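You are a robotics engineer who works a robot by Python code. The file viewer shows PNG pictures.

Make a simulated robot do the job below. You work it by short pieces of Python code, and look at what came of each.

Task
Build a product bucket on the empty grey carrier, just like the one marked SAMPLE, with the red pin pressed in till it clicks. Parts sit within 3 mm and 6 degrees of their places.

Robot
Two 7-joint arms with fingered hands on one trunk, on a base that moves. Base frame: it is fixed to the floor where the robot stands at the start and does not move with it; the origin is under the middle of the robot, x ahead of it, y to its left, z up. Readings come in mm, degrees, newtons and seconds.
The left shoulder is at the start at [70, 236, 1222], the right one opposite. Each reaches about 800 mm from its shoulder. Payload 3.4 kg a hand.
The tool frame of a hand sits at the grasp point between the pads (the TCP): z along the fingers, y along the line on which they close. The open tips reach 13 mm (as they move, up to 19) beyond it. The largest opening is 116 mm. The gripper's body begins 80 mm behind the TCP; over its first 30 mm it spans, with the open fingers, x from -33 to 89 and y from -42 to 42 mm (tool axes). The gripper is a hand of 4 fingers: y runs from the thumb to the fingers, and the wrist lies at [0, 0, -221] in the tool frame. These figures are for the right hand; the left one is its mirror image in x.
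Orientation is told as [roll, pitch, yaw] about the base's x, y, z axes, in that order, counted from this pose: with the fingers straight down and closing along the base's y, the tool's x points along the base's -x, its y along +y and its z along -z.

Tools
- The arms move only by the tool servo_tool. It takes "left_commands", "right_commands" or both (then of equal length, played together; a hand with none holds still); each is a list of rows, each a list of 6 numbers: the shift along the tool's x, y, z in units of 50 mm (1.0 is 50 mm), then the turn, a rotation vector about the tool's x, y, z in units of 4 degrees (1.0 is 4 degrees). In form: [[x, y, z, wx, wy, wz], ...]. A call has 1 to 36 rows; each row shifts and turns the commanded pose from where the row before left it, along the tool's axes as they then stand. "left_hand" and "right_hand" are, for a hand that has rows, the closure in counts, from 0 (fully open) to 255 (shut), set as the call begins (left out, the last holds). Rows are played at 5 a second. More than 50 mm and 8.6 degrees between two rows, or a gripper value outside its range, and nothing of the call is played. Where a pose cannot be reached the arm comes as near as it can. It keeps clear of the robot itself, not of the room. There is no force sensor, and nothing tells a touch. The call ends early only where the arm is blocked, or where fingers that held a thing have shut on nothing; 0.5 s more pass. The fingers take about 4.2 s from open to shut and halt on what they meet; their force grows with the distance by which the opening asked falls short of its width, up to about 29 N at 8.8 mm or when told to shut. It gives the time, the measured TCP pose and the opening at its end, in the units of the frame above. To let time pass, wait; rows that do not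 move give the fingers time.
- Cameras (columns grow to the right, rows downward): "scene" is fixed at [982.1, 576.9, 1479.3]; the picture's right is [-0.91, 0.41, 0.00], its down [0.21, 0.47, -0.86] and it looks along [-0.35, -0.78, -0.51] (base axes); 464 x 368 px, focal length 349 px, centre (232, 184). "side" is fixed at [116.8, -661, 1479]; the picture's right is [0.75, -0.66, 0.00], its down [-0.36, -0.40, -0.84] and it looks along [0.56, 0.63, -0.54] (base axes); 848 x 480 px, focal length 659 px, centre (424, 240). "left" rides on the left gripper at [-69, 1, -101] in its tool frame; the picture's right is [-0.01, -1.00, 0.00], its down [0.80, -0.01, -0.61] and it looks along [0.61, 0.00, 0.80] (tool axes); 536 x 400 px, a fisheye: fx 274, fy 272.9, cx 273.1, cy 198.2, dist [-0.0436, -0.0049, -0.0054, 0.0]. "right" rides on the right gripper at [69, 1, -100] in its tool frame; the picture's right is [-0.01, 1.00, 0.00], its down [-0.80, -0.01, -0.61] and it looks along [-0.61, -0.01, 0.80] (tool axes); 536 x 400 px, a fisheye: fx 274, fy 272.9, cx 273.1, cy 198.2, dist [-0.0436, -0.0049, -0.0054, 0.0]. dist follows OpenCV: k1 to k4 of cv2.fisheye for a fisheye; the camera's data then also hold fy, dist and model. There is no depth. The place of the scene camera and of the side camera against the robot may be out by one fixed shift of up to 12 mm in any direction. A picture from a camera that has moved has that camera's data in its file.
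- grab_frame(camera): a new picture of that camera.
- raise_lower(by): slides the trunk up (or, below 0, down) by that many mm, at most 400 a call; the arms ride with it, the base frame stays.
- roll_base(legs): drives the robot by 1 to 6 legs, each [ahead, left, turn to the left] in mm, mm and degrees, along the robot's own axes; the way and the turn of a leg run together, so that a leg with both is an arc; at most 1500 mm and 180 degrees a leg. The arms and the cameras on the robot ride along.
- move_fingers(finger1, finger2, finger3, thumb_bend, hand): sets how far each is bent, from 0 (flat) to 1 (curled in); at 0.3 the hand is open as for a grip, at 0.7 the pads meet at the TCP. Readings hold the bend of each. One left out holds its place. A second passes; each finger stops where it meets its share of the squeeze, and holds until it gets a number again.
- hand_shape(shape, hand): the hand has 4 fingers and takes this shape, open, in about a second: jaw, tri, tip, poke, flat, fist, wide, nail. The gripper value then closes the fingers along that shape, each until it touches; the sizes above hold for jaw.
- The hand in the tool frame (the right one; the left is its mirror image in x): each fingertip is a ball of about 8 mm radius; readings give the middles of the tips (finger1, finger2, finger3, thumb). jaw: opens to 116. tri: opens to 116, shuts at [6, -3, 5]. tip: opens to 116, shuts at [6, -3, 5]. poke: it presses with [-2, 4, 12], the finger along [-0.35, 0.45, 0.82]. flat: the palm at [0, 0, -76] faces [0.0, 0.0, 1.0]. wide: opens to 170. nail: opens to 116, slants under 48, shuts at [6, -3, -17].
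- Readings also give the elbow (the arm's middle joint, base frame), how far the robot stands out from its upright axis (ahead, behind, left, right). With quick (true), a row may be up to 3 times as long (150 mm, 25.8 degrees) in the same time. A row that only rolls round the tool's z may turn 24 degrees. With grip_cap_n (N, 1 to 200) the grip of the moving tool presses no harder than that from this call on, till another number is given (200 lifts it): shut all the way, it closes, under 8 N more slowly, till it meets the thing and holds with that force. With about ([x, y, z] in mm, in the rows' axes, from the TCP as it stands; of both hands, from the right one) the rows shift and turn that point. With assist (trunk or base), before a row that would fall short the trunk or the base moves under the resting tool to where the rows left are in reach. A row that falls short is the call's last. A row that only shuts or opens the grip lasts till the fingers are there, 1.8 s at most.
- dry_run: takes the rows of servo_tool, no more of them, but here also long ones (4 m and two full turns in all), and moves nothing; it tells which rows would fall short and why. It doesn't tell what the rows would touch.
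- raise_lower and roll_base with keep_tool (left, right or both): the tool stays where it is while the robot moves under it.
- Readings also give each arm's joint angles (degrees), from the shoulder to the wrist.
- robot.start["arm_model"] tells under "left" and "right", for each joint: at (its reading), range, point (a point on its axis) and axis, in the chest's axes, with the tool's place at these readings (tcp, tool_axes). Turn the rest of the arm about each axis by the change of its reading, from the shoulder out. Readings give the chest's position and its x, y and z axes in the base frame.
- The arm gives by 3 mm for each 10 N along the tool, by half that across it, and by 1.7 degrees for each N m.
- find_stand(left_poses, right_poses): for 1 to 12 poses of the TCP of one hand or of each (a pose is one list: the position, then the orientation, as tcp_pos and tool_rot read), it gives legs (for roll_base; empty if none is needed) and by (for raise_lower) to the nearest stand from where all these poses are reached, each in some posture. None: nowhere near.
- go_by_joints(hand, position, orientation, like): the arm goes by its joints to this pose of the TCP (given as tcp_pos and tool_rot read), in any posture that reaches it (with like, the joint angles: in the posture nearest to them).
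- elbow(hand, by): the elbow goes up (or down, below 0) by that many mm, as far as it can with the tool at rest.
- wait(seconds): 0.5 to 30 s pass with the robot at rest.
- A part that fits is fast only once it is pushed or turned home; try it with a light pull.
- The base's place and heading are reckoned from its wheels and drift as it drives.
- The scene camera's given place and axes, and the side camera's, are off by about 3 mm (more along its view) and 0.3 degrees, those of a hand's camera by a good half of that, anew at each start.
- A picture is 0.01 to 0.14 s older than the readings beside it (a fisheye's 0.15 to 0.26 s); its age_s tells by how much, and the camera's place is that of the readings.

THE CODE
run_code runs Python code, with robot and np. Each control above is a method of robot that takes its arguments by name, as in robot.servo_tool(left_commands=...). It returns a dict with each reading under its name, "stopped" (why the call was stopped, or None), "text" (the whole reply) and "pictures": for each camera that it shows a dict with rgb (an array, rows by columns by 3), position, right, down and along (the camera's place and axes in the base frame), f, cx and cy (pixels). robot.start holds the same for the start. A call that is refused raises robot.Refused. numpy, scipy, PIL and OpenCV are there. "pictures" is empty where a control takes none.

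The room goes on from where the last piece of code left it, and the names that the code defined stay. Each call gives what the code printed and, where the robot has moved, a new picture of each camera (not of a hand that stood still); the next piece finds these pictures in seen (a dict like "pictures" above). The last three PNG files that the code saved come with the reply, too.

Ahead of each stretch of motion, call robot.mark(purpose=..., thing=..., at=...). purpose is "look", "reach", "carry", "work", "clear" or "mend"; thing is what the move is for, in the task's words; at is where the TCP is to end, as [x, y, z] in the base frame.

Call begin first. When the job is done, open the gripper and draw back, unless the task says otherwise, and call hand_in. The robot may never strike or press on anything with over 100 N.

Request:
begin()

```text
The code runs in /workdir/runs/start0.
time_s: 0.0
left_tcp_pos: [394.7, 118.3, 1134.2]
left_tool_rot: [0.0, 0.1, 0.1]
left_grip_width: 116.2
left_shape: jaw
left_bend: [0.3, 0.3, 0.3, 0.3]
left_fingertips: [[-18.5, 66.3, 4.7], [18.8, 66.2, 4.6], [19.0, -66.8, 4.8], [-19.1, -65.5, 4.9]]
left_joint angles: [99.1, 40.4, -75.1, 112.9, -75.1, 106.1, -14.4]
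left_elbow: [292.2, 388.8, 1265.0]
right_tcp_pos: [346.7, -220.3, 1189.1]
right_tool_rot: [0.0, 0.0, 0.0]
right_grip_width: 115.9
right_shape: jaw
right_bend: [0.3, 0.3, 0.3, 0.3]
right_fingertips: [[19.1, 66.4, 4.4], [-19.1, 66.8, 5.0], [-19.1, -65.7, 4.8], [19.3, -66.2, 4.9]]
right_joint angles: [-1.6, 139.8, 27.3, 121.3, -36.5, 80.4, 130.1]
right_elbow: [103.4, -402.0, 1436.2]
trunk travel left (down, up): [-728.0, 212.0]
robot x, y, heading: [1.9, 0.7, -0.3]
stands out: [490.0, 263.0, 459.0, 478.0]
chest position: [1.2, -0.5, 1221.7]
chest axes: [[1.0, 0.0, -0.0021], [0.0, 1.0, 0.0002], [0.0021, -0.0002, 1.0]]
at 0 s; pictures: scene, right, left, side
```

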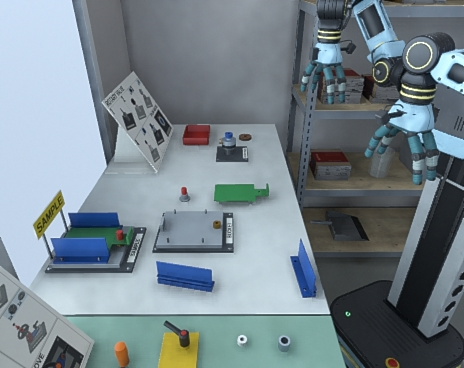

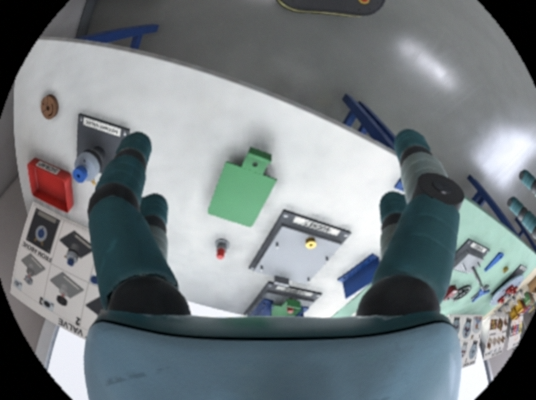

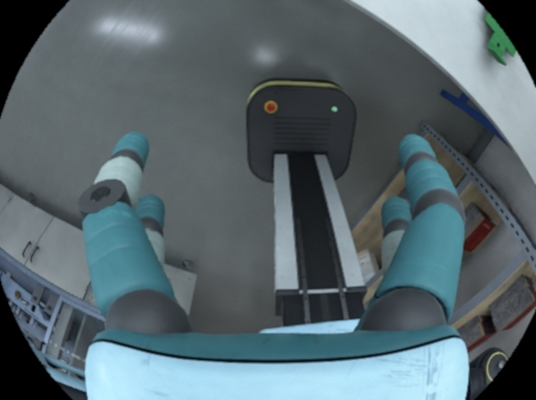

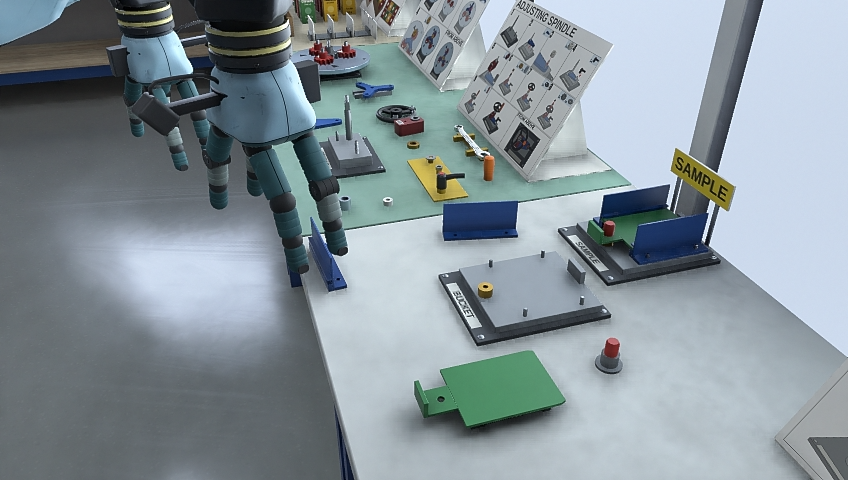

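```python
import cv2, numpy as np
from PIL import Image
S=robot.start
print(S.keys())
for k,p in S['pictures'].items():
    print(k,{a:(b if a!='rgb' else b.shape) for a,b in p.items()})
print(S['arm_model'])
def crop(p,x0,y0,x1,y1,s,name):
    im=p['rgb'][y0:y1,x0:x1]
    im=cv2.resize(im,None,fx=s,fy=s,interpolation=cv2.INTER_CUBIC)
    Image.fromarray(im).save(name)
P=S['pictures']
crop(P['side'],540,140,760,300,5,'a.png')
crop(P['side'],400,230,640,440,5,'b.png')
crop(P['scene'],20,170,330,310,4,'c.png')
```

```text
dict_keys(['stopped', 'text', 'time_s', 'left_tcp_pos', 'left_tool_rot', 'left_grip_width', 'left_shape', 'left_bend', 'left_fingertips', 'left_joint angles', 'left_elbow', 'right_tcp_pos', 'right_tool_rot', 'right_grip_width', 'right_shape', 'right_bend', 'right_fingertips', 'right_joint angles', 'right_elbow', 'trunk travel left (down, up)', 'robot x, y, heading', 'stands out', 'chest position', 'chest axes', 'pictures', 'arm_model'])
scene {'position': array([ 982.1,  576.9, 1479.3]), 'right': array([-0.9108,  0.4128,  0.    ]), 'down': array([ 0.2121,  0.4681, -0.8579]), 'along': array([-0.3541, -0.7814, -0.5139]), 'f': 349.3, 'cx': 232.0, 'cy': 184.0, 'age_s': 0.043, 'rgb': (368, 464, 3)}
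right {'position': array([ 278.1, -218.7, 1288.8]), 'right': array([ 0.0094,  1.    , -0.0012]), 'down': array([ 0.7944, -0.0068,  0.6072]), 'along': array([ 0.6072, -0.0067, -0.7945]), 'f': 274.0, 'cx': 273.1, 'cy': 198.2, 'fy': 272.9, 'dist': array([-0.0436, -0.0049, -0.0054,  0.    ]), 'model': 'fisheye', 'age_s': 0.254, 'rgb': (400, 536, 3)}
left {'position': array([ 463. ,  117.8, 1234.3]), 'right': array([ 0.0109, -1.    ,  0.0013]), 'down': array([-0.7938, -0.0079,  0.6081]), 'along': array([-0.6081, -0.0076, -0.7938]), 'f': 274.0, 'cx': 273.1, 'cy': 198.2, 'fy': 272.9, 'dist': array([-0.0436, -0.0049, -0.0054,  0.    ]), 'model': 'fisheye', 'age_s': 0.226, 'rgb': (400, 536, 3)}
side {'position': array([ 116.8, -661. , 1479. ]), 'right': array([ 0.7472, -0.6646,  0.    ]), 'down': array([-0.3566, -0.401 , -0.8438]), 'along': array([ 0.5607,  0.6305, -0.5367]), 'f': 659.4, 'cx': 424.0, 'cy': 240.0, 'age_s': 0.093, 'rgb': (480, 848, 3)}
{'left': {'at': [99.13, 40.42, -75.14, 112.9, -75.08, 106.11, -14.44], 'range': [[-66.0, 170.0], [-23.0, 147.0], [-147.0, 147.0], [2.0, 144.0], [-164.0, 164.0], [-115.0, 115.0], [-172.0, 172.0]], 'point': [[67.4, 169.5, 0.2], [67.4, 236.4, 0.2], [129.0, 289.6, 10.2], [289.4, 392.6, 43.8], [339.0, 311.2, 78.0], [388.4, 119.3, 135.5], [388.6, 119.2, 80.5]], 'axis': [[0.0, -1.0, 0.0002], [-0.1609, 0.0002, 0.987], [-0.7514, -0.6484, -0.1223], [0.3195, -0.1954, -0.9272], [-0.2395, 0.9301, -0.2786], [0.9682, 0.2502, 0.0032], [-0.0034, 0.0003, 1.0]], 'slides': [False, False, False, False, False, False, False], 'tcp': [389.1, 119.2, -85.9], 'tool_axes': [[-1.0, -0.001, -0.0034], [-0.001, 1.0, -0.0003], [0.0034, -0.0003, -1.0]]}, 'right': {'at': [-1.56, 139.78, 27.3, 121.33, -36.5, 80.42, 130.12], 'range': [[-66.0, 170.0], [-23.0, 147.0], [-147.0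, 147.0], [2.0, 144.0], [-164.0, 164.0], [-115.0, 115.0], [-172.0, 172.0]], 'point': [[67.4, -168.9, 0.3], [67.4, -235.8, 0.3], [68.9, -288.8, 62.9], [98.3, -402.3, 216.9], [185.5, -351.2, 223.9], [341.3, -220.2, 190.2], [341.5, -220.2, 135.2]], 'axis': [[0.0, -1.0, 0.0002], [-0.9997, 0.0, 0.0251], [0.0191, -0.6456, 0.7634], [-0.4442, 0.6786, 0.585], [0.7551, 0.6349, -0.1631], [-0.6438, 0.7652, -0.0023], [0.004, 0.0003, -1.0]], 'slides': [False, False, False, False, False, False, False], 'tcp': [342.2, -220.1, -31.2], 'tool_axes': [[-1.0, 0.0008, -0.004], [0.0008, 1.0, 0.0003], [0.004, 0.0003, -1.0]]}}
at 0 s; pictures: a.png, b.png, c.png
```

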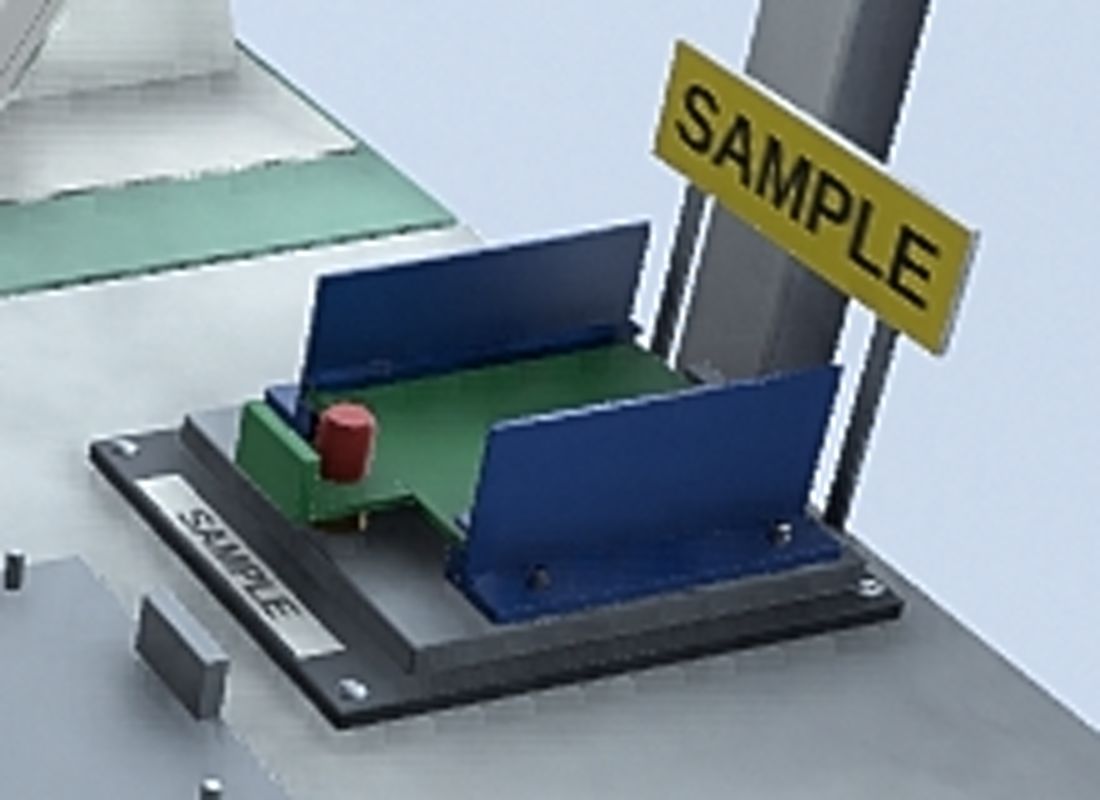

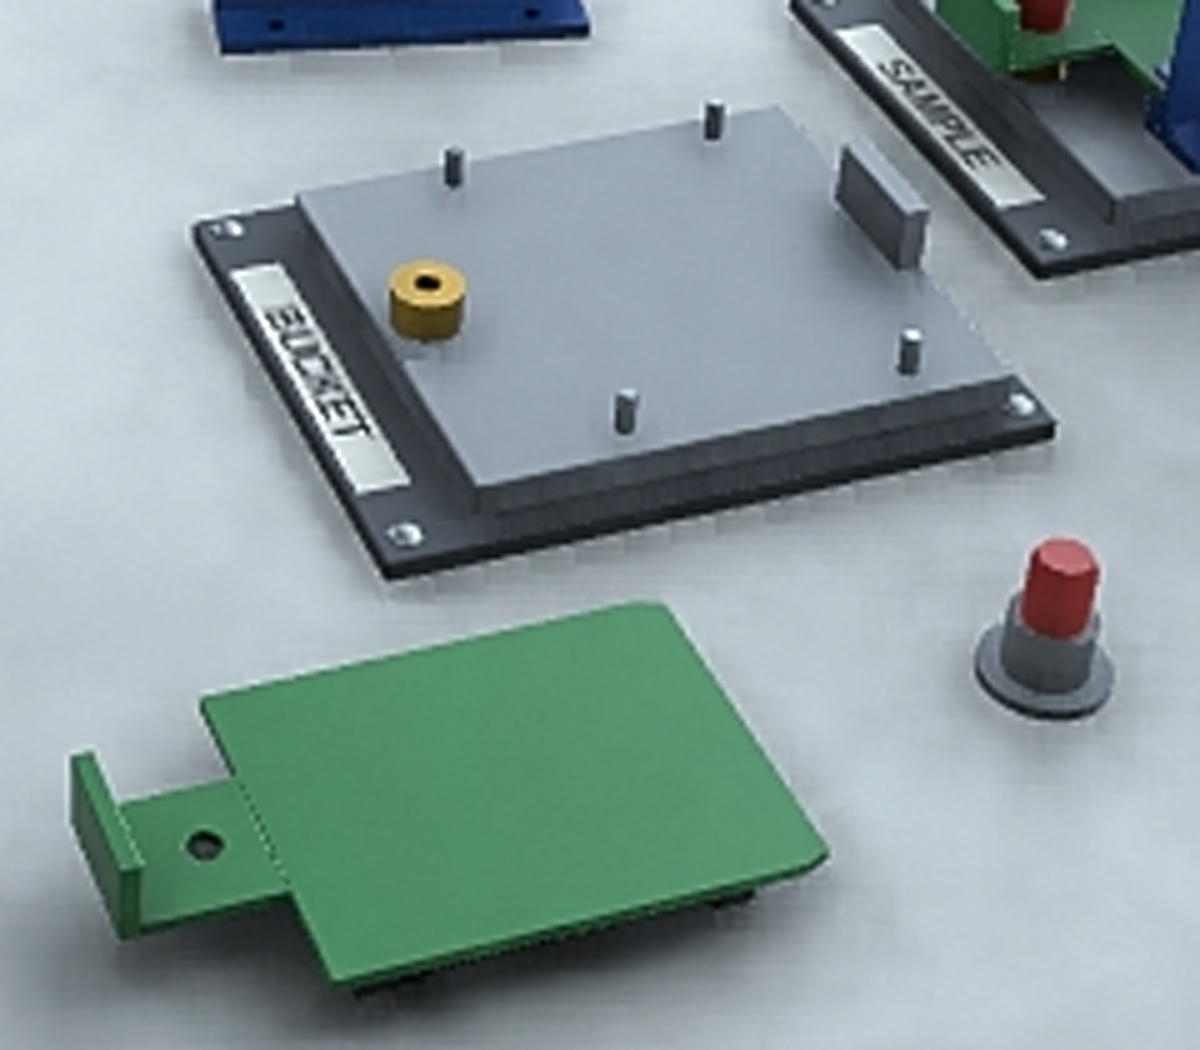

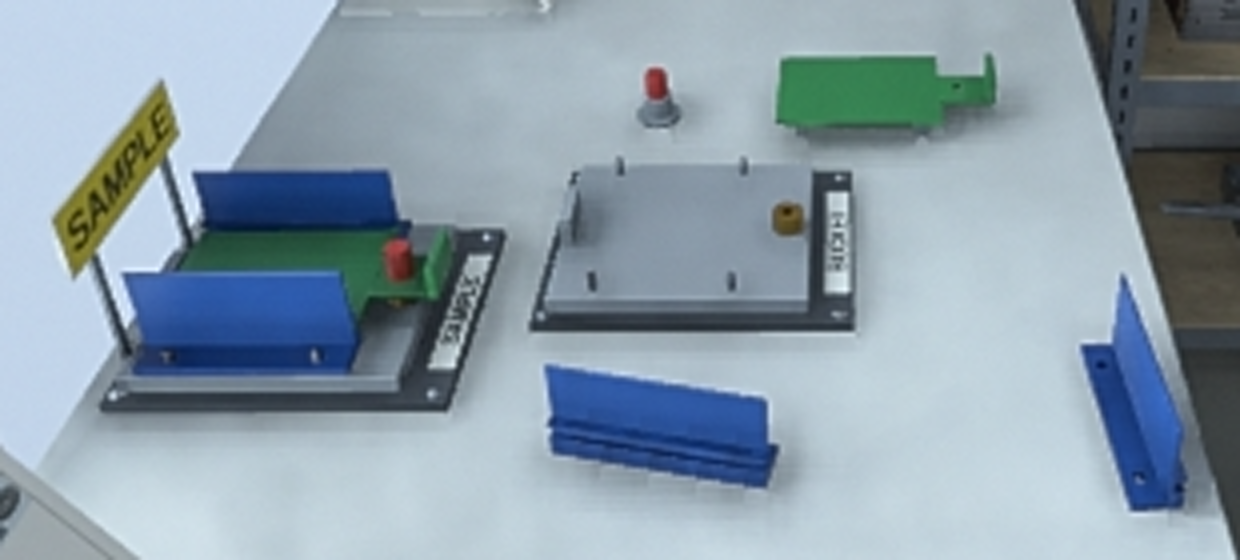

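```python
def grab(cam,n=8):
    acc=None
    for i in range(n):
        r=robot.grab_frame(camera=cam); p=r['pictures'][cam]
        acc=p['rgb'].astype(float) if acc is None else acc+p['rgb']
    q=dict(p); q['rgb']=np.clip(acc/n+.5,0,255).astype(np.uint8); q['f32']=acc/n
    return q
A0={c:grab(c) for c in ['side','scene','right']}
def crop(p,x0,y0,x1,y1,s,name,gam=1.0,grid=10,pts=None,lines=None):
    src=p['f32'] if 'f32' in p else p['rgb'].astype(float)
    im=src[y0:y1,x0:x1]
    im=cv2.resize(im.astype(np.float32),None,fx=s,fy=s,interpolation=cv2.INTER_CUBIC)
    im=(np.clip(im/255,0,1)**gam*255).astype(np.uint8).copy()
    f=lambda u,v:(int(round((u-x0+.5)*s-.5)),int(round((v-y0+.5)*s-.5)))
    if grid:
        for u in range((x0//grid+1)*grid,x1,grid):
            a=f(u,y0); cv2.line(im,(a[0],0),(a[0],8),(255,255,0),1); cv2.putText(im,str(u),(a[0]-12,20),0,0.38,(255,0,0),1)
        for v in range((y0//grid+1)*grid,y1,grid):
            a=f(x0,v); cv2.line(im,(0,a[1]),(8,a[1]),(255,255,0),1); cv2.putText(im,str(v),(10,a[1]+4),0,0.38,(255,0,0),1)
    if pts is not None:
        for u,v in pts: cv2.drawMarker(im,f(u,v),(255,0,255),cv2.MARKER_CROSS,9,1)
    if lines is not None:
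        for L in lines:
            for a,b in zip(L[:-1],L[1:]): cv2.line(im,f(*a),f(*b),(255,255,0),1,cv2.LINE_AA)
    Image.fromarray(im).save(name)
crop(A0['side'],430,190,530,250,11,'a.png',0.6)
crop(A0['side'],290,205,370,300,10,'b.png',0.6)
crop(A0['scene'],145,250,225,300,13,'c.png',0.7)
print(robot.grab_frame(camera='side')['time_s'])
```

```text
Traceback (most recent call last):
  File "code2", line 30, in <module>
    print(robot.grab_frame(camera='side')['time_s'])
          ~~~~~~~~~~~~~~~~~~~~~~~~~~~~~~~^^^^^^^^^^
KeyError: 'time_s'
at 0 s; pictures: a.png, b.png, c.png
```

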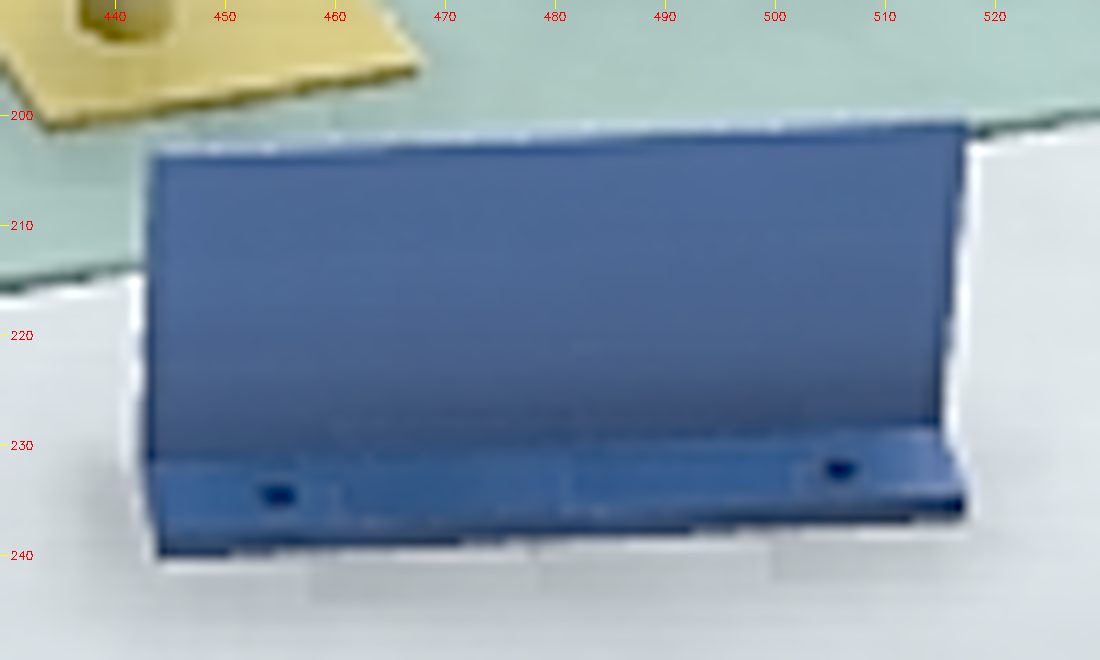

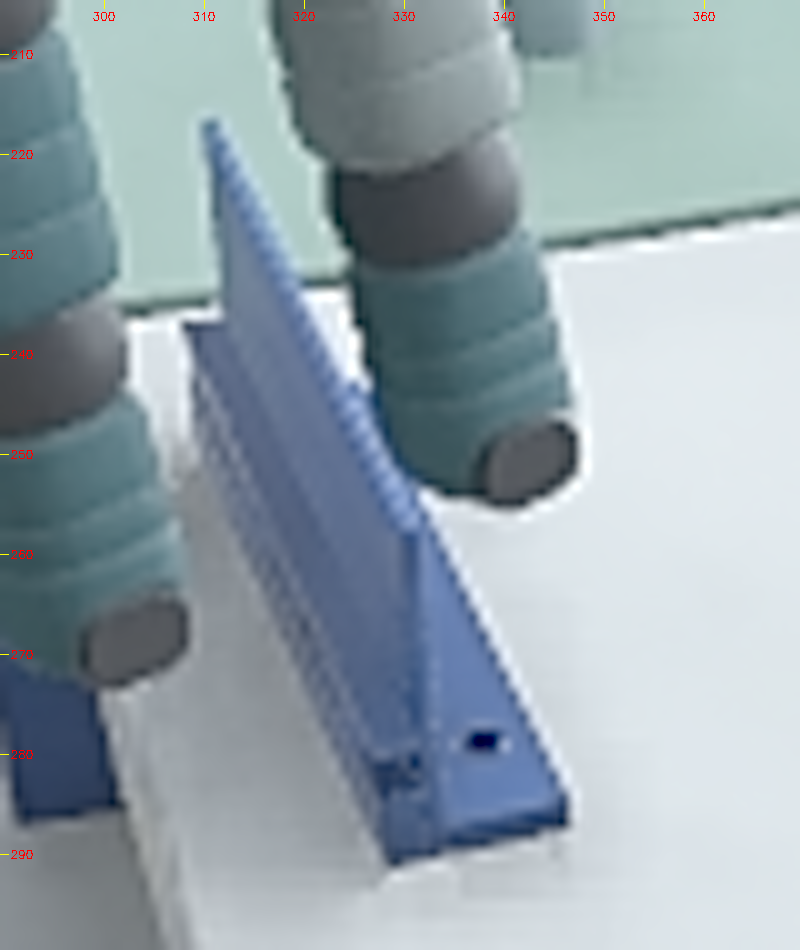

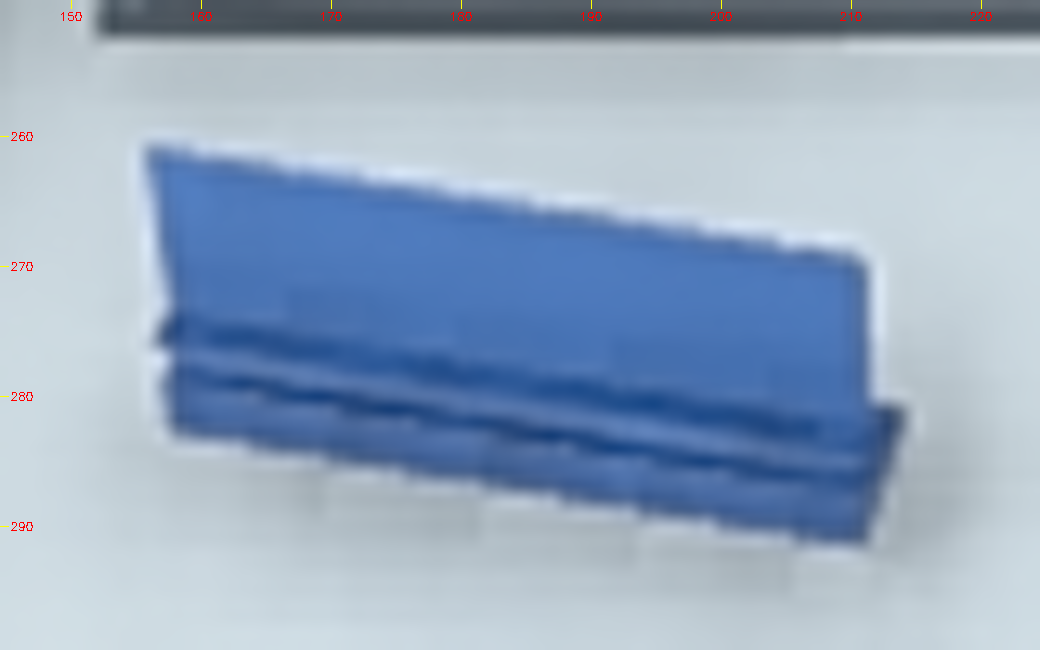

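```python
crop(A0['side'],430,240,630,380,6,'a.png',0.8)
crop(A0['scene'],145,175,280,260,9,'b.png',0.8)
crop(A0['right'],195,135,385,320,6,'c.png',0.8)
```

```text
at 0 s; pictures: a.png, b.png, c.png
```

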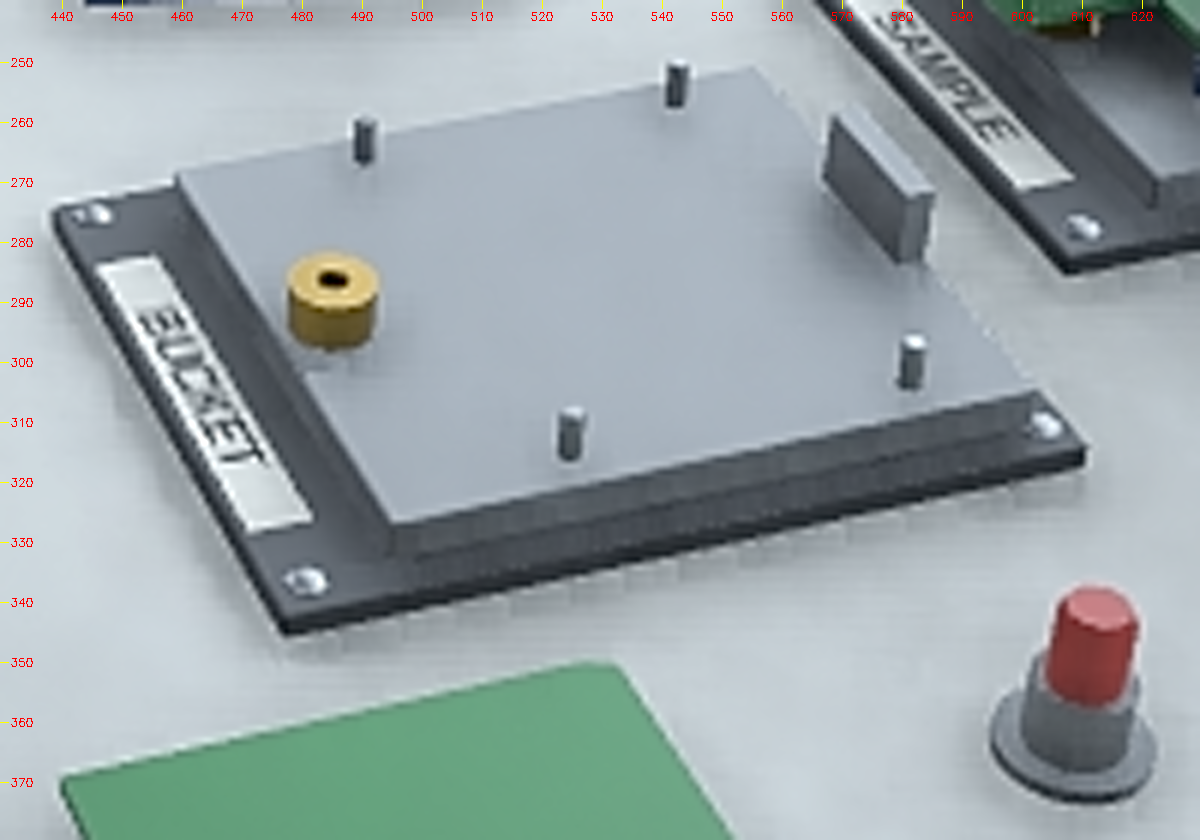

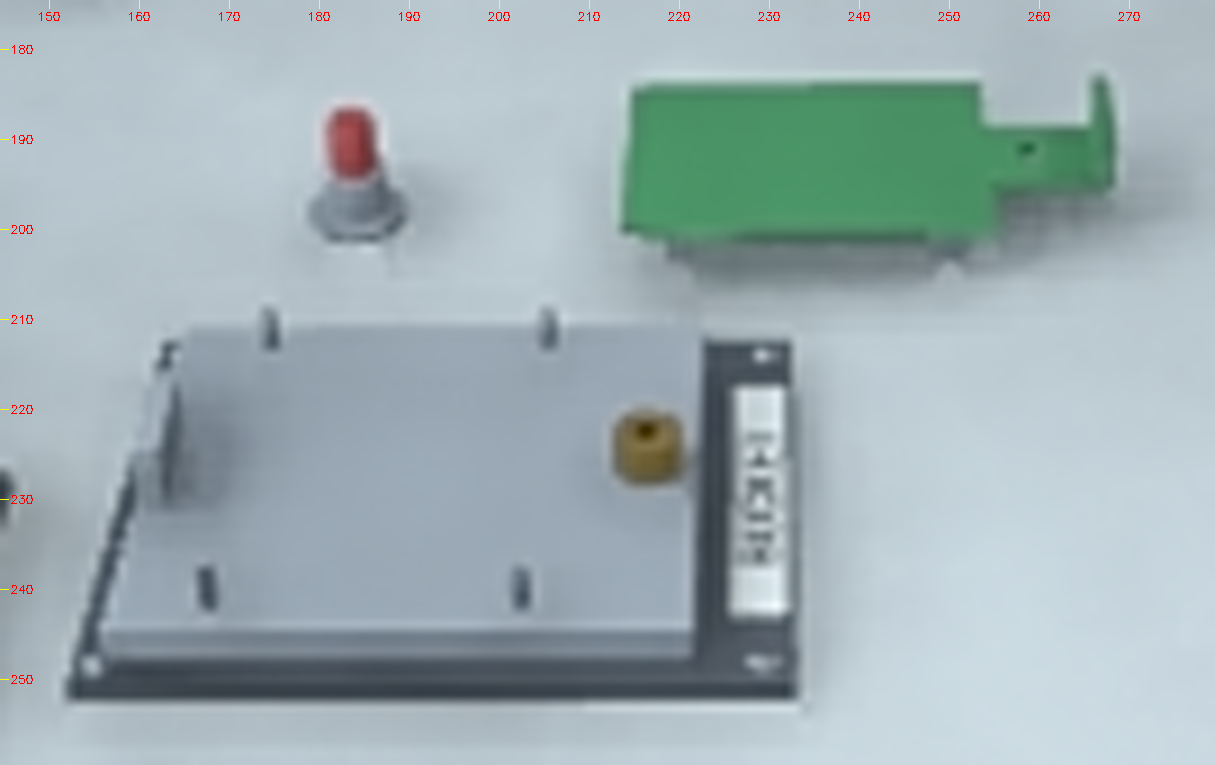

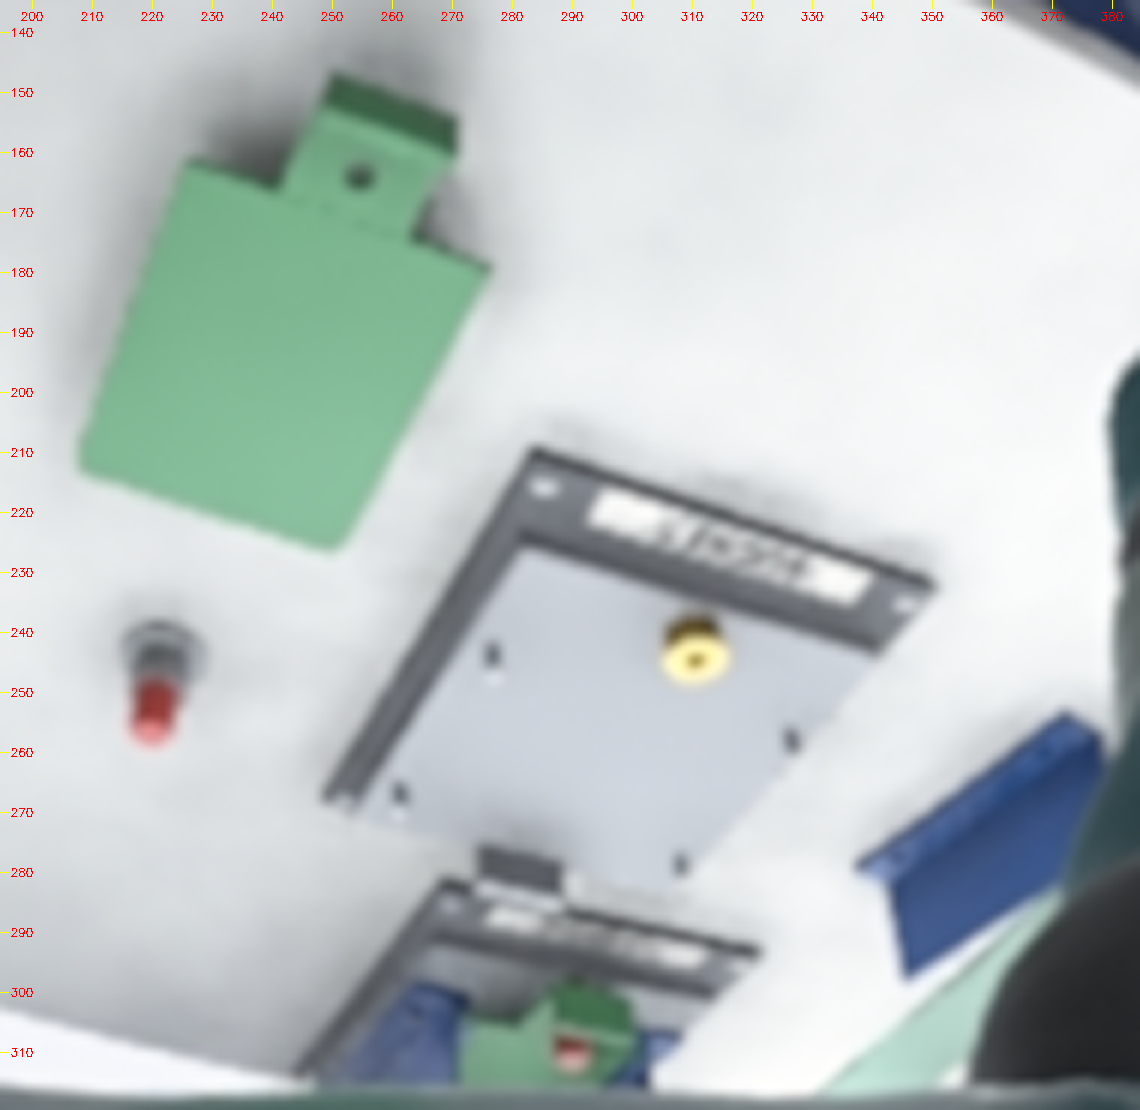

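```python
from scipy.spatial.transform import Rotation as Rot
from scipy.optimize import least_squares
np.set_printoptions(precision=2,suppress=True,linewidth=160)
def camR(p):
    M=np.array([p['right'],p['down'],p['along']],float).T
    U,_,Vt=np.linalg.svd(M); return U@Vt
def proj(p,X):
    X=np.atleast_2d(np.array(X,float)); c=(X-p['position'])@camR(p)
    if p.get('model')=='fisheye':
        r=np.hypot(c[:,0],c[:,1]); th=np.arctan2(r,c[:,2]); k=p['dist']
        td=th*(1+k[0]*th**2+k[1]*th**4+k[2]*th**6+k[3]*th**8); s=td/np.maximum(r,1e-9)
        return np.stack([p['cx']+p['f']*c[:,0]*s,p['cy']+p['fy']*c[:,1]*s],1)
    return np.stack([p['cx']+p['f']*c[:,0]/c[:,2],p['cy']+p['f']*c[:,1]/c[:,2]],1)
def ray(p,uv):
    u,v=uv
    if p.get('model')=='fisheye':
        a=(u-p['cx'])/p['f']; b=(v-p['cy'])/p['fy']; td=np.hypot(a,b); th=td; k=p['dist']
        for i in range(30): th=td/(1+k[0]*th**2+k[1]*th**4+k[2]*th**6)
        d=np.array([a/td*np.sin(th),b/td*np.sin(th),np.cos(th)])
    else:
        d=np.array([(u-p['cx'])/p['f'],(v-p['cy'])/p['f'],1]); d/=np.linalg.norm(d)
    return np.array(p['position'],float),camR(p)@d
def onz(p,uv,z):
    o,d=ray(p,uv); return o+d*(z-o[2])/d[2]
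def tri(obs):
    A=np.zeros((3,3)); b=np.zeros(3)
    for p,uv in obs:
        o,d=ray(p,uv); M=np.eye(3)-np.outer(d,d); A+=M; b+=M@o
    X=np.linalg.solve(A,b)
    return X,[proj(p,X)[0]-uv for p,uv in obs]
def cc(x0,y0,s): return lambda X,Y:np.array([x0+(X+.5)/s-.5,y0+(Y+.5)/s-.5])
a=cc(430,240,6); b=cc(145,175,9); c=cc(195,135,6); g=cc(400,230,5)
OBS0={
'bush':dict(side=a(333,279),scene=b(646,430),right=c(696,660)),
'sFL':dict(side=a(94,213),scene=b(764,662),right=c(906,604)),
'sFR':dict(side=a(307,581),scene=b(765,355),right=c(543,486)),
'sBR':dict(side=a(1044,425),right=c(345,803)),
'cFL':dict(side=a(176,175),scene=b(693,631),right=c(878,658)),
'cFR':dict(side=a(395,525),scene=b(704,327),right=c(523,545)),
'cBL':dict(side=a(752,66),scene=b(102,632)),
'cBR':dict(side=a(1040,390),scene=b(180,328)),
'dFL':dict(side=a(366,121),scene=b(521,568),right=c(796,760)),
'dFR':dict(side=a(573,413),scene=b(548,310),right=c(492,676)),
'dBL':dict(side=a(678,64),scene=b(205,568),right=c(684,882)),
'dBR':dict(side=a(914,341),scene=b(269,310),right=c(399,812)),
'bFL':dict(side=a(364,160),scene=b(522,607),right=c(791,735)),
'bFR':dict(side=a(570,455),scene=b(549,346),right=c(492,650)),
'bBL':dict(side=a(676,103),scene=b(209,607),right=c(681,859)),
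'bBR':dict(side=a(910,385),scene=b(272,346),right=c(400,789)),
'pin':dict(side=a(1097,606),scene=b(351,116),right=c(151,732)),
'ghole':dict(side=g(205,845),scene=b(1026,148),right=c(359,177)),
'gFL':dict(side=g(202,698),scene=b(998,230),right=c(492,268)),
'gFR':dict(side=g(335,980),scene=b(980,84),right=c(188,160)),
}
for k,o in OBS0.items():
    X,r=tri([(A0[c_],uv) for c_,uv in o.items()])
    X2,r2=tri([(A0[c_],uv) for c_,uv in o.items() if c_!='right']) if 'scene' in o else (None,None)
    print(k,X,np.array(r).ravel(),X2)
```

```text
bush [ 703.44 -140.01  898.51] [ 1.61  2.68  0.3  -0.54  1.87  0.93] [ 705.49 -135.5   900.14]
sFL [702.62 -56.7  873.41] [ 1.79  2.98 -0.14 -0.87  2.49  0.59] [704.38 -51.13 875.44]
sFR [ 640.67 -193.95  873.41] [ 1.78  2.4   0.01 -0.78  2.26  0.25] [ 642.36 -189.35  873.95]
sBR [ 805.57 -274.78  881.93] [-0.54  1.25  0.08  0.79] None
cFL [720.76 -67.1  883.19] [ 1.22  2.64 -0.32 -0.84  2.14  0.48] [722.26 -62.24 884.88]
cFR [ 659.08 -201.76  884.39] [ 0.83  2.61 -0.02 -0.61  1.73  0.8 ] [ 661.02 -197.85  885.41]
cBL [ 875.69 -130.18  885.52] [ 0.08 -0.04  0.05  0.03] [ 875.69 -130.18  885.52]
cBR [ 816.07 -267.1   885.2 ] [ 0.34 -0.17  0.16  0.09] [ 816.07 -267.1   885.2 ]
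dFL [761.16 -96.06 897.76] [ 1.34  2.08 -0.06 -0.66  1.73  0.37] [762.4  -91.97 899.07]
dFR [ 708.48 -212.39  898.49] [ 1.43  2.    0.12 -0.57  1.65  0.41] [ 710.   -208.67  899.16]
dBL [ 843.13 -132.54  897.39] [ 1.41  2.15  0.32 -0.39  1.4   0.77] [ 844.5  -128.73  899.21]
dBR [ 790.05 -248.76  898.34] [ 1.27  2.31  0.28 -0.42  1.4   0.83] [ 791.76 -245.13  899.61]
bFL [761.97 -95.6  884.33] [ 1.35  2.31 -0.18 -0.78  1.92  0.36] [763.28 -91.09 885.74]
bFR [ 709.2  -212.03  885.03] [ 1.28  2.14  0.   -0.66  1.74  0.37] [ 710.72 -208.15  885.71]
bBL [ 844.04 -132.3   884.11] [ 1.18  2.26  0.04 -0.6   1.53  0.61] [ 845.32 -128.3   885.78]
bBR [ 790.92 -248.71  884.96] [ 1.07  2.06  0.05 -0.57  1.42  0.48] [ 792.32 -245.24  885.79]
pin [ 733.31 -338.    906.8 ] [ 1.    2.13  0.35 -0.22  1.03  0.99] [ 735.05 -335.31  907.79]
ghole [ 512.28 -250.48  887.04] [ 2.15  1.49  0.46 -0.39  1.54  0.25] [ 513.54 -247.73  887.04]
gFL [ 545.36 -212.01  885.32] [ 1.11  2.4  -0.03 -0.65  2.01  0.48] [ 547.12 -208.2   885.68]
gFR [ 506.3  -299.56  885.49] [ 1.24  1.43  0.14 -0.42  1.36  0.16] [ 507.42 -297.2   885.27]
at 0 s; pictures: none, as the robot has not moved
```

```python
crop(A0['scene'],275,230,335,305,13,'a.png',0.7)
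crop(A0['scene'],30,185,155,280,9,'b.png',0.7)
crop(A0['right'],0,0,536,400,2,'c.png',0.7,grid=50)
```

```text
at 0 s; pictures: a.png, b.png, c.png
```

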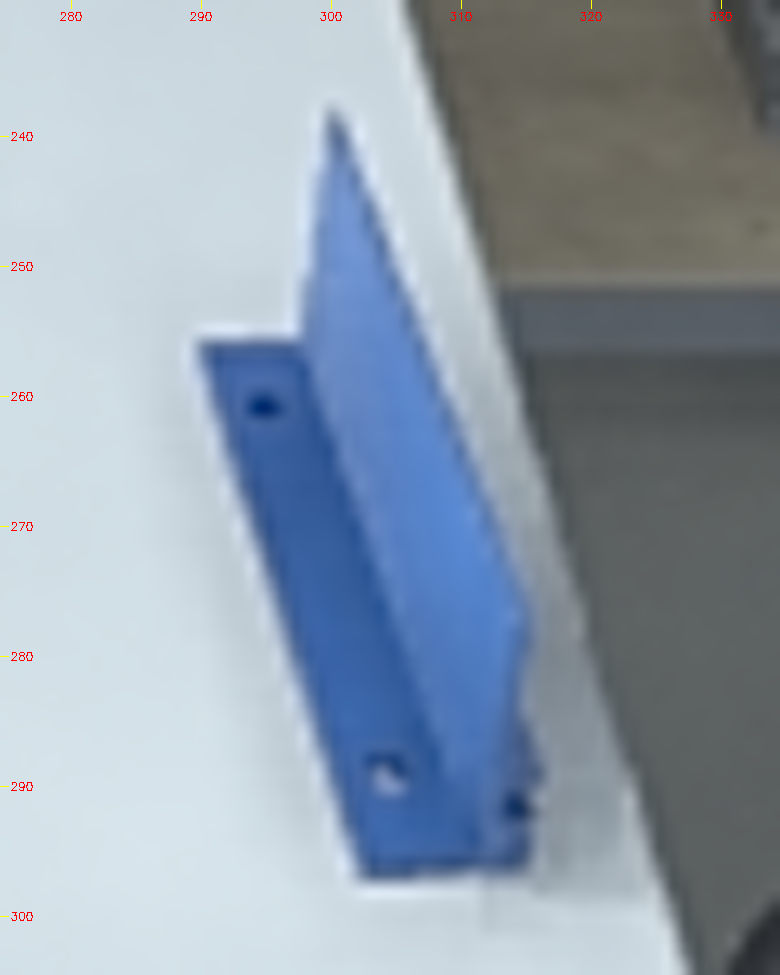

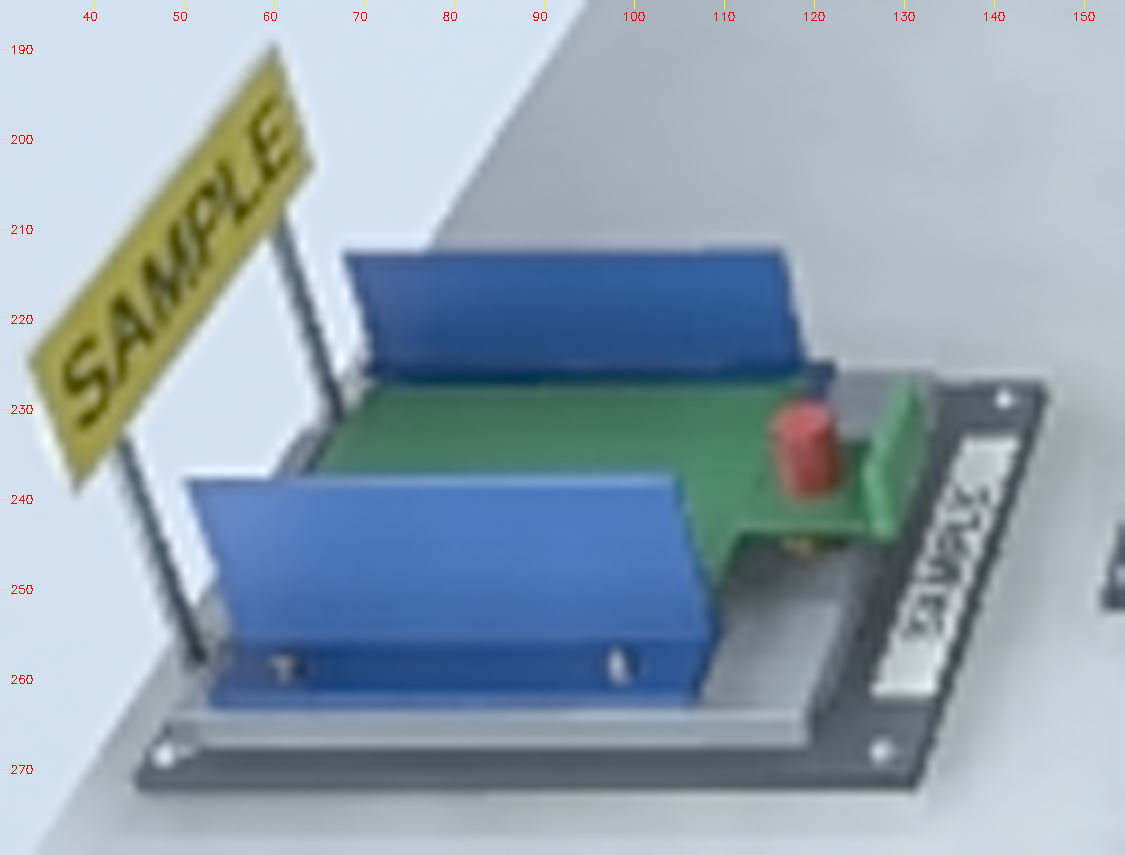

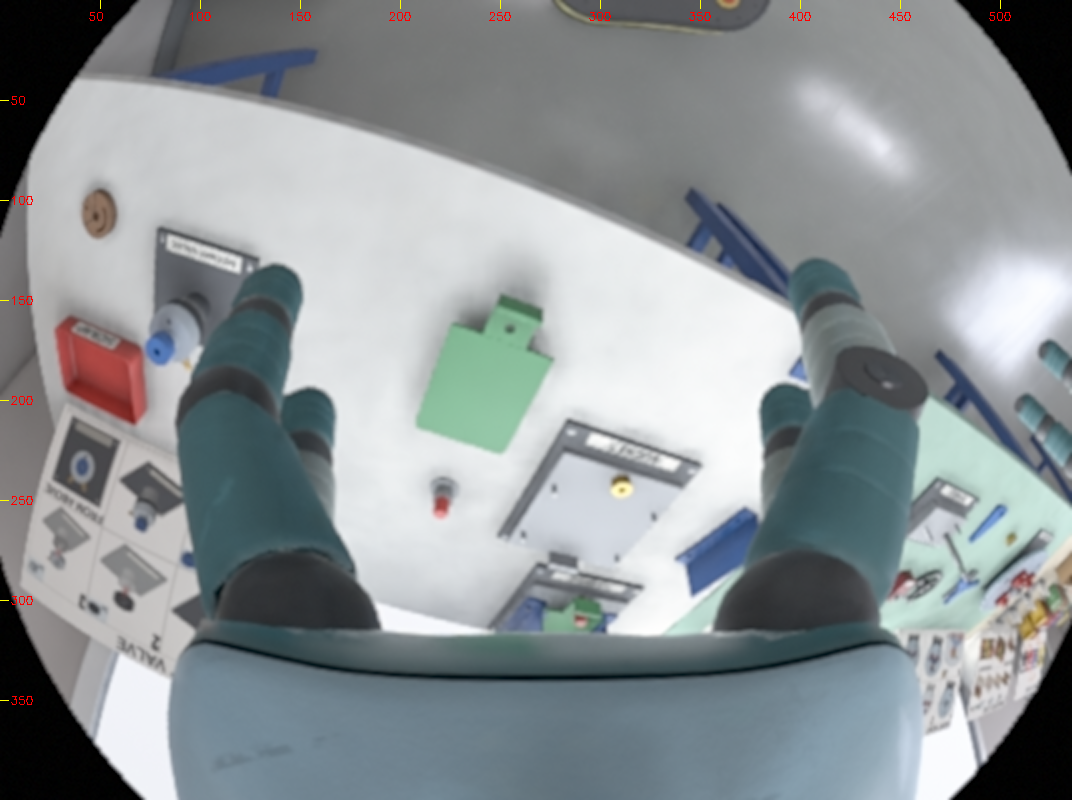

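```python
sA=cc(430,190,11); sB=cc(290,205,10); cA=cc(145,250,13); cB=cc(275,230,13); cS=cc(30,185,9); sS=cc(540,140,5)
OBS1={
'A_topF':dict(side=sA(150,156),scene=cA(866,257)),
'A_topB':dict(side=sA(967,122),scene=cA(146,148),right=c(906,980)),
'B_topR':dict(side=sB(412,528),scene=cB(333,105)),
'B_topL':dict(side=sB(208,118),scene=cB(524,622)),
'B_holeR':dict(side=sB(483,741),scene=cB(264,405)),
'B_flR':dict(side=sB(568,797),scene=cB(197,342)),
'S_L_topF':dict(side=sS(318,277),scene=cS(678,478)),
'S_L_topB':dict(side=sS(650,222),scene=cS(186,480)),
'S_R_topF':dict(side=sS(492,428),scene=cS(783,250)),
'S_R_topB':dict(side=sS(841,366),scene=cS(344,254)),
'S_pin':dict(side=sS(349,416),scene=cS(803,412)),
'S_tabL':dict(side=sS(252,402),scene=cS(873,468)),
'S_tabR':dict(side=sS(314,463),scene=cS(908,380)),
'S_sFR':dict(side=sS(352,689),scene=cS(1005,398)),
'S_sFL':dict(side=sS(124,446),scene=cS(881,750)),
'G_tabL':dict(side=g(82,755),scene=b(1107,130)),
'G_tabR':dict(side=g(132,869),scene=b(1099,76)),
'baseFR':dict(side=a(285,623),scene=b(790,340)),
'baseFLb':dict(side=a(54,222),scene=b(797,699)),
}
TH=np.radians(-24.1); U=np.array([np.cos(TH),np.sin(TH),0]); V=np.array([-np.sin(TH),np.cos(TH),0]); Z=np.array([0,0,1.])
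uv_=lambda X:np.array([X@U,X@V,X[2]])
for k,o in {**OBS0,**OBS1}.items():
    if 'scene' not in o: continue
    X,r=tri([(A0[c_],uv) for c_,uv in o.items() if c_!='right'])
    print(k,X,uv_(X),np.array(r).ravel())
print('table edge',[uv_(onz(A0['scene'],q,868)) for q in [(275,125),(329,314)]],[uv_(onz(A0['side'],q,868)) for q in [(302,280),(355,479)]])
print('legs',[uv_(onz(A0['right'],q,0)) for q in [(345,96),(360,103),(157,27)]])
print('base',[onz(P['left'],q,200) for q in [(247,100),(300,80),(355,110),(248,170),(350,170)]])
print('A holes',[uv_(onz(A0['side'],q,873)) for q in [sA(279,494),sA(840,468)]])
print('B holes',[uv_(onz(A0['scene'],q,873)) for q in [cB(264,405),cB(387,768)]])
```

```text
bush [ 705.49 -135.5   900.14] [699.32 164.39 900.14] [ 0.41 -0.13  0.22  0.08]
sFL [704.38 -51.13 875.44] [663.85 240.95 875.44] [ 0.19 -0.05  0.12  0.03]
sFR [ 642.36 -189.35  873.95] [663.68  89.45 873.95] [ 0.26 -0.07  0.12  0.04]
cFL [722.26 -62.24 884.88] [684.72 238.11 884.88] [-0.22  0.06 -0.13 -0.04]
cFR [ 661.02 -197.85  885.41] [684.19  89.31 885.41] [-0.23  0.07 -0.11 -0.04]
cBL [ 875.69 -130.18  885.52] [852.52 238.74 885.52] [ 0.08 -0.04  0.05  0.03]
cBR [ 816.07 -267.1   885.2 ] [854.    89.41 885.2 ] [ 0.34 -0.17  0.16  0.09]
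dFL [762.4  -91.97 899.07] [733.5  227.36 899.07] [ 0.03 -0.01  0.02  0.01]
dFR [ 710.   -208.67  899.16] [733.31  99.43 899.16] [ 0.16 -0.06  0.08  0.03]
dBL [ 844.5  -128.73  899.21] [823.46 227.32 899.21] [ 0.21 -0.1   0.13  0.07]
dBR [ 791.76 -245.13  899.61] [822.84  99.54 899.61] [ 0.05 -0.02  0.02  0.01]
bFL [763.28 -91.09 885.74] [733.94 228.52 885.74] [-0.12  0.04 -0.07 -0.03]
bFR [ 710.72 -208.15  885.71] [733.77 100.2  885.71] [-0.05  0.02 -0.02 -0.01]
bBL [ 845.32 -128.3   885.78] [824.03 228.06 885.78] [-0.14  0.07 -0.09 -0.04]
bBR [ 792.32 -245.24  885.79] [823.39  99.67 885.79] [-0.21  0.1  -0.1  -0.05]
pin [ 735.05 -335.31  907.79] [807.9   -5.94 907.79] [ 0.15 -0.07  0.06  0.04]
ghole [ 513.54 -247.73  887.04] [569.93 -16.45 887.04] [ 1.36 -0.27  0.52  0.12]
gFL [ 547.12 -208.2   885.68] [584.45  33.35 885.68] [ 0.1  -0.02  0.04  0.01]
gFR [ 507.42 -297.2   885.27] [584.54 -64.1  885.27] [ 0.48 -0.11  0.17  0.04]
A_topF [793.19  50.2  928.36] [703.55 369.71 928.36] [ 0.06 -0.02  0.05  0.02]
A_topB [896.77 -25.94 927.78] [829.2  342.5  927.78] [ 0.07 -0.03  0.05  0.03]
B_topR [555.92  41.1  929.03] [490.68 264.52 929.03] [ 0.47 -0.    0.29  0.02]
B_topL [600.83 163.65 928.62] [481.63 394.73 928.62] [0.58 0.03 0.45 0.02]
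B_holeR [574.51  55.67 873.15] [501.7  285.41 873.15] [ 0.5  -0.01  0.32  0.03]
B_flR [576.25  35.28 872.65] [511.62 267.5  872.65] [ 0.61 -0.02  0.38  0.04]
S_L_topF [ 990.53 -131.59  947.52] [957.92 284.34 947.52] [-0.19  0.13 -0.14 -0.09]
S_L_topB [1108.39 -184.67  947.62] [1087.18  284.02  947.62] [-0.46  0.38 -0.34 -0.26]
S_R_topF [ 949.55 -225.73  947.27] [958.96 181.68 947.27] [-0.15  0.1  -0.09 -0.06]
S_R_topB [1066.25 -278.24  946.74] [1086.92  181.39  946.74] [-0.54  0.43 -0.32 -0.27]
S_pin [ 954.76 -173.62  926.66] [942.43 231.37 926.66] [ 0.24 -0.15  0.15  0.1 ]
S_tabL [ 941.41 -144.85  924.07] [918.5  252.19 924.07] [-0.09  0.06 -0.06 -0.04]
S_tabR [ 925.35 -180.85  923.75] [918.54 212.76 923.75] [-0.07  0.04 -0.04 -0.03]
S_sFR [ 894.43 -226.25  874.34] [908.85 158.69 874.34] [ 0.18 -0.1   0.1   0.06]
S_sFL [956.3  -87.85 875.19] [908.82 310.29 875.19] [ 0.13 -0.07  0.1   0.05]
G_tabL [ 497.99 -219.78  906.48] [544.32   2.73 906.48] [ 1.08 -0.17  0.42  0.08]
G_tabR [ 482.33 -254.56  905.65] [544.23 -35.42 905.65] [ 0.6  -0.1   0.22  0.04]
baseFR [ 630.09 -195.16  872.35] [654.86  79.14 872.35] [ 0.68 -0.19  0.31  0.1 ]
baseFLb [699.56 -40.2  868.83] [654.99 248.95 868.83] [-0.15  0.03 -0.09 -0.03]
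table edge [array([ 449.34, -636.38,  868.  ]), array([454.79, 439.53, 868.  ])] [array([447.41, 306.22, 868.  ]), array([446.15, -83.86, 868.  ])]
legs [array([523.99, 376.24,   0.  ]), array([519.35, 464.34,   0.  ]), array([ 524.21, -611.6 ,    0.  ])]
base [array([152.72, 214.62, 200.  ]), array([237.95,  12.14, 200.  ]), array([ 126.5 , -219.42,  200.  ]), array([-172.21,  220.9 ,  200.  ]), array([-163.46, -240.41,  200.  ])]
A holes [array([720.36, 353.68, 873.  ]), array([807.88, 334.18, 873.  ])]
B holes [array([502.45, 285.15, 873.  ]), array([495.4 , 374.73, 873.  ])]
at 0 s; pictures: none, as the robot has not moved
```

```python
AM=S['arm_model']
def fk(side,q,full=False):
    m=AM[side]; R=np.eye(3); t=np.zeros(3); pts=[]
    for i in range(7):
        ax=np.array(m['axis'][i],float); ax/=np.linalg.norm(ax); p=np.array(m['point'][i],float)
        pts.append(R@p+t)
        Ri=Rot.from_rotvec(ax*np.radians(q[i]-m['at'][i])).as_matrix()
        t=t+R@(p-Ri@p); R=R@Ri
    out=(R@np.array(m['tcp'])+t, R@np.array(m['tool_axes']).T)
    return out+(np.array(pts),) if full else out
R0=np.diag([-1.,1,-1])
def rpy2R(r): return Rot.from_euler('xyz',r,degrees=True).as_matrix()@R0
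def R2rpy(R): return Rot.from_matrix(R@R0.T).as_euler('xyz',degrees=True)
for e in [2,20,40,60,90,120,135,144]:
    q=list(AM['left']['at']); q[3]=e; p=fk('left',q,True)[2]; print(e,np.linalg.norm(p[5]-p[1]))
W=lambda u,v,z:u*U+v*V+z*Z
def pose(u,v,z,yaw): return [float(x) for x in W(u,v,z)]+[0,0,yaw-24.1]
LP=[pose(753,359,920,-12),pose(753,359,990,-12),pose(765,113,940,0),pose(765,113,1000,0),pose(485,343,920,-86),pose(485,343,990,-86),pose(765,215,940,0)]
RP=[pose(544,-16,900,90),pose(544,164,920,90),pose(673,164,920,90),pose(808,-6,900,0),pose(699,164,960,0)]
print(robot.find_stand(left_poses=LP,right_poses=RP))
print(robot.find_stand(left_poses=LP[4:6]))
# shift of fixed cameras from fingertips
for side in ['left','right']:
    T=np.array(S[side+'_tcp_pos']); R=rpy2R(S[side+'_tool_rot'])
    globals()['tips_'+side]=np.array(S[side+'_fingertips'])@R.T+T
tips=np.vstack([tips_left,tips_right])
crop(A0['side'],100,60,370,290,4,'a.png',0.7,grid=20,pts=proj(A0['side'],tips))
crop(A0['scene'],280,20,464,200,6,'b.png',0.7,grid=20,pts=proj(A0['scene'],tips))
```

```text
2 577.7817258767174
20 578.0945879767942
40 561.8040325890623
60 528.4952453713375
90 448.997115919366
120 339.1418588470522
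135 275.1898841289336
144 234.5967582888957
{'stopped': None, 'text': 'legs: [[375.0, -150.0, 0.0]]\nby: 200.0', 'legs': [[375.0, -150.0, 0.0]], 'by': 200.0, 'pictures': {}}
{'stopped': None, 'text': 'legs: [[75.0, 0.0, 0.0]]\nby: 0.0', 'legs': [[75.0, 0.0, 0.0]], 'by': 0.0, 'pictures': {}}
at 0 s; pictures: scene, side, a.png, b.png
```

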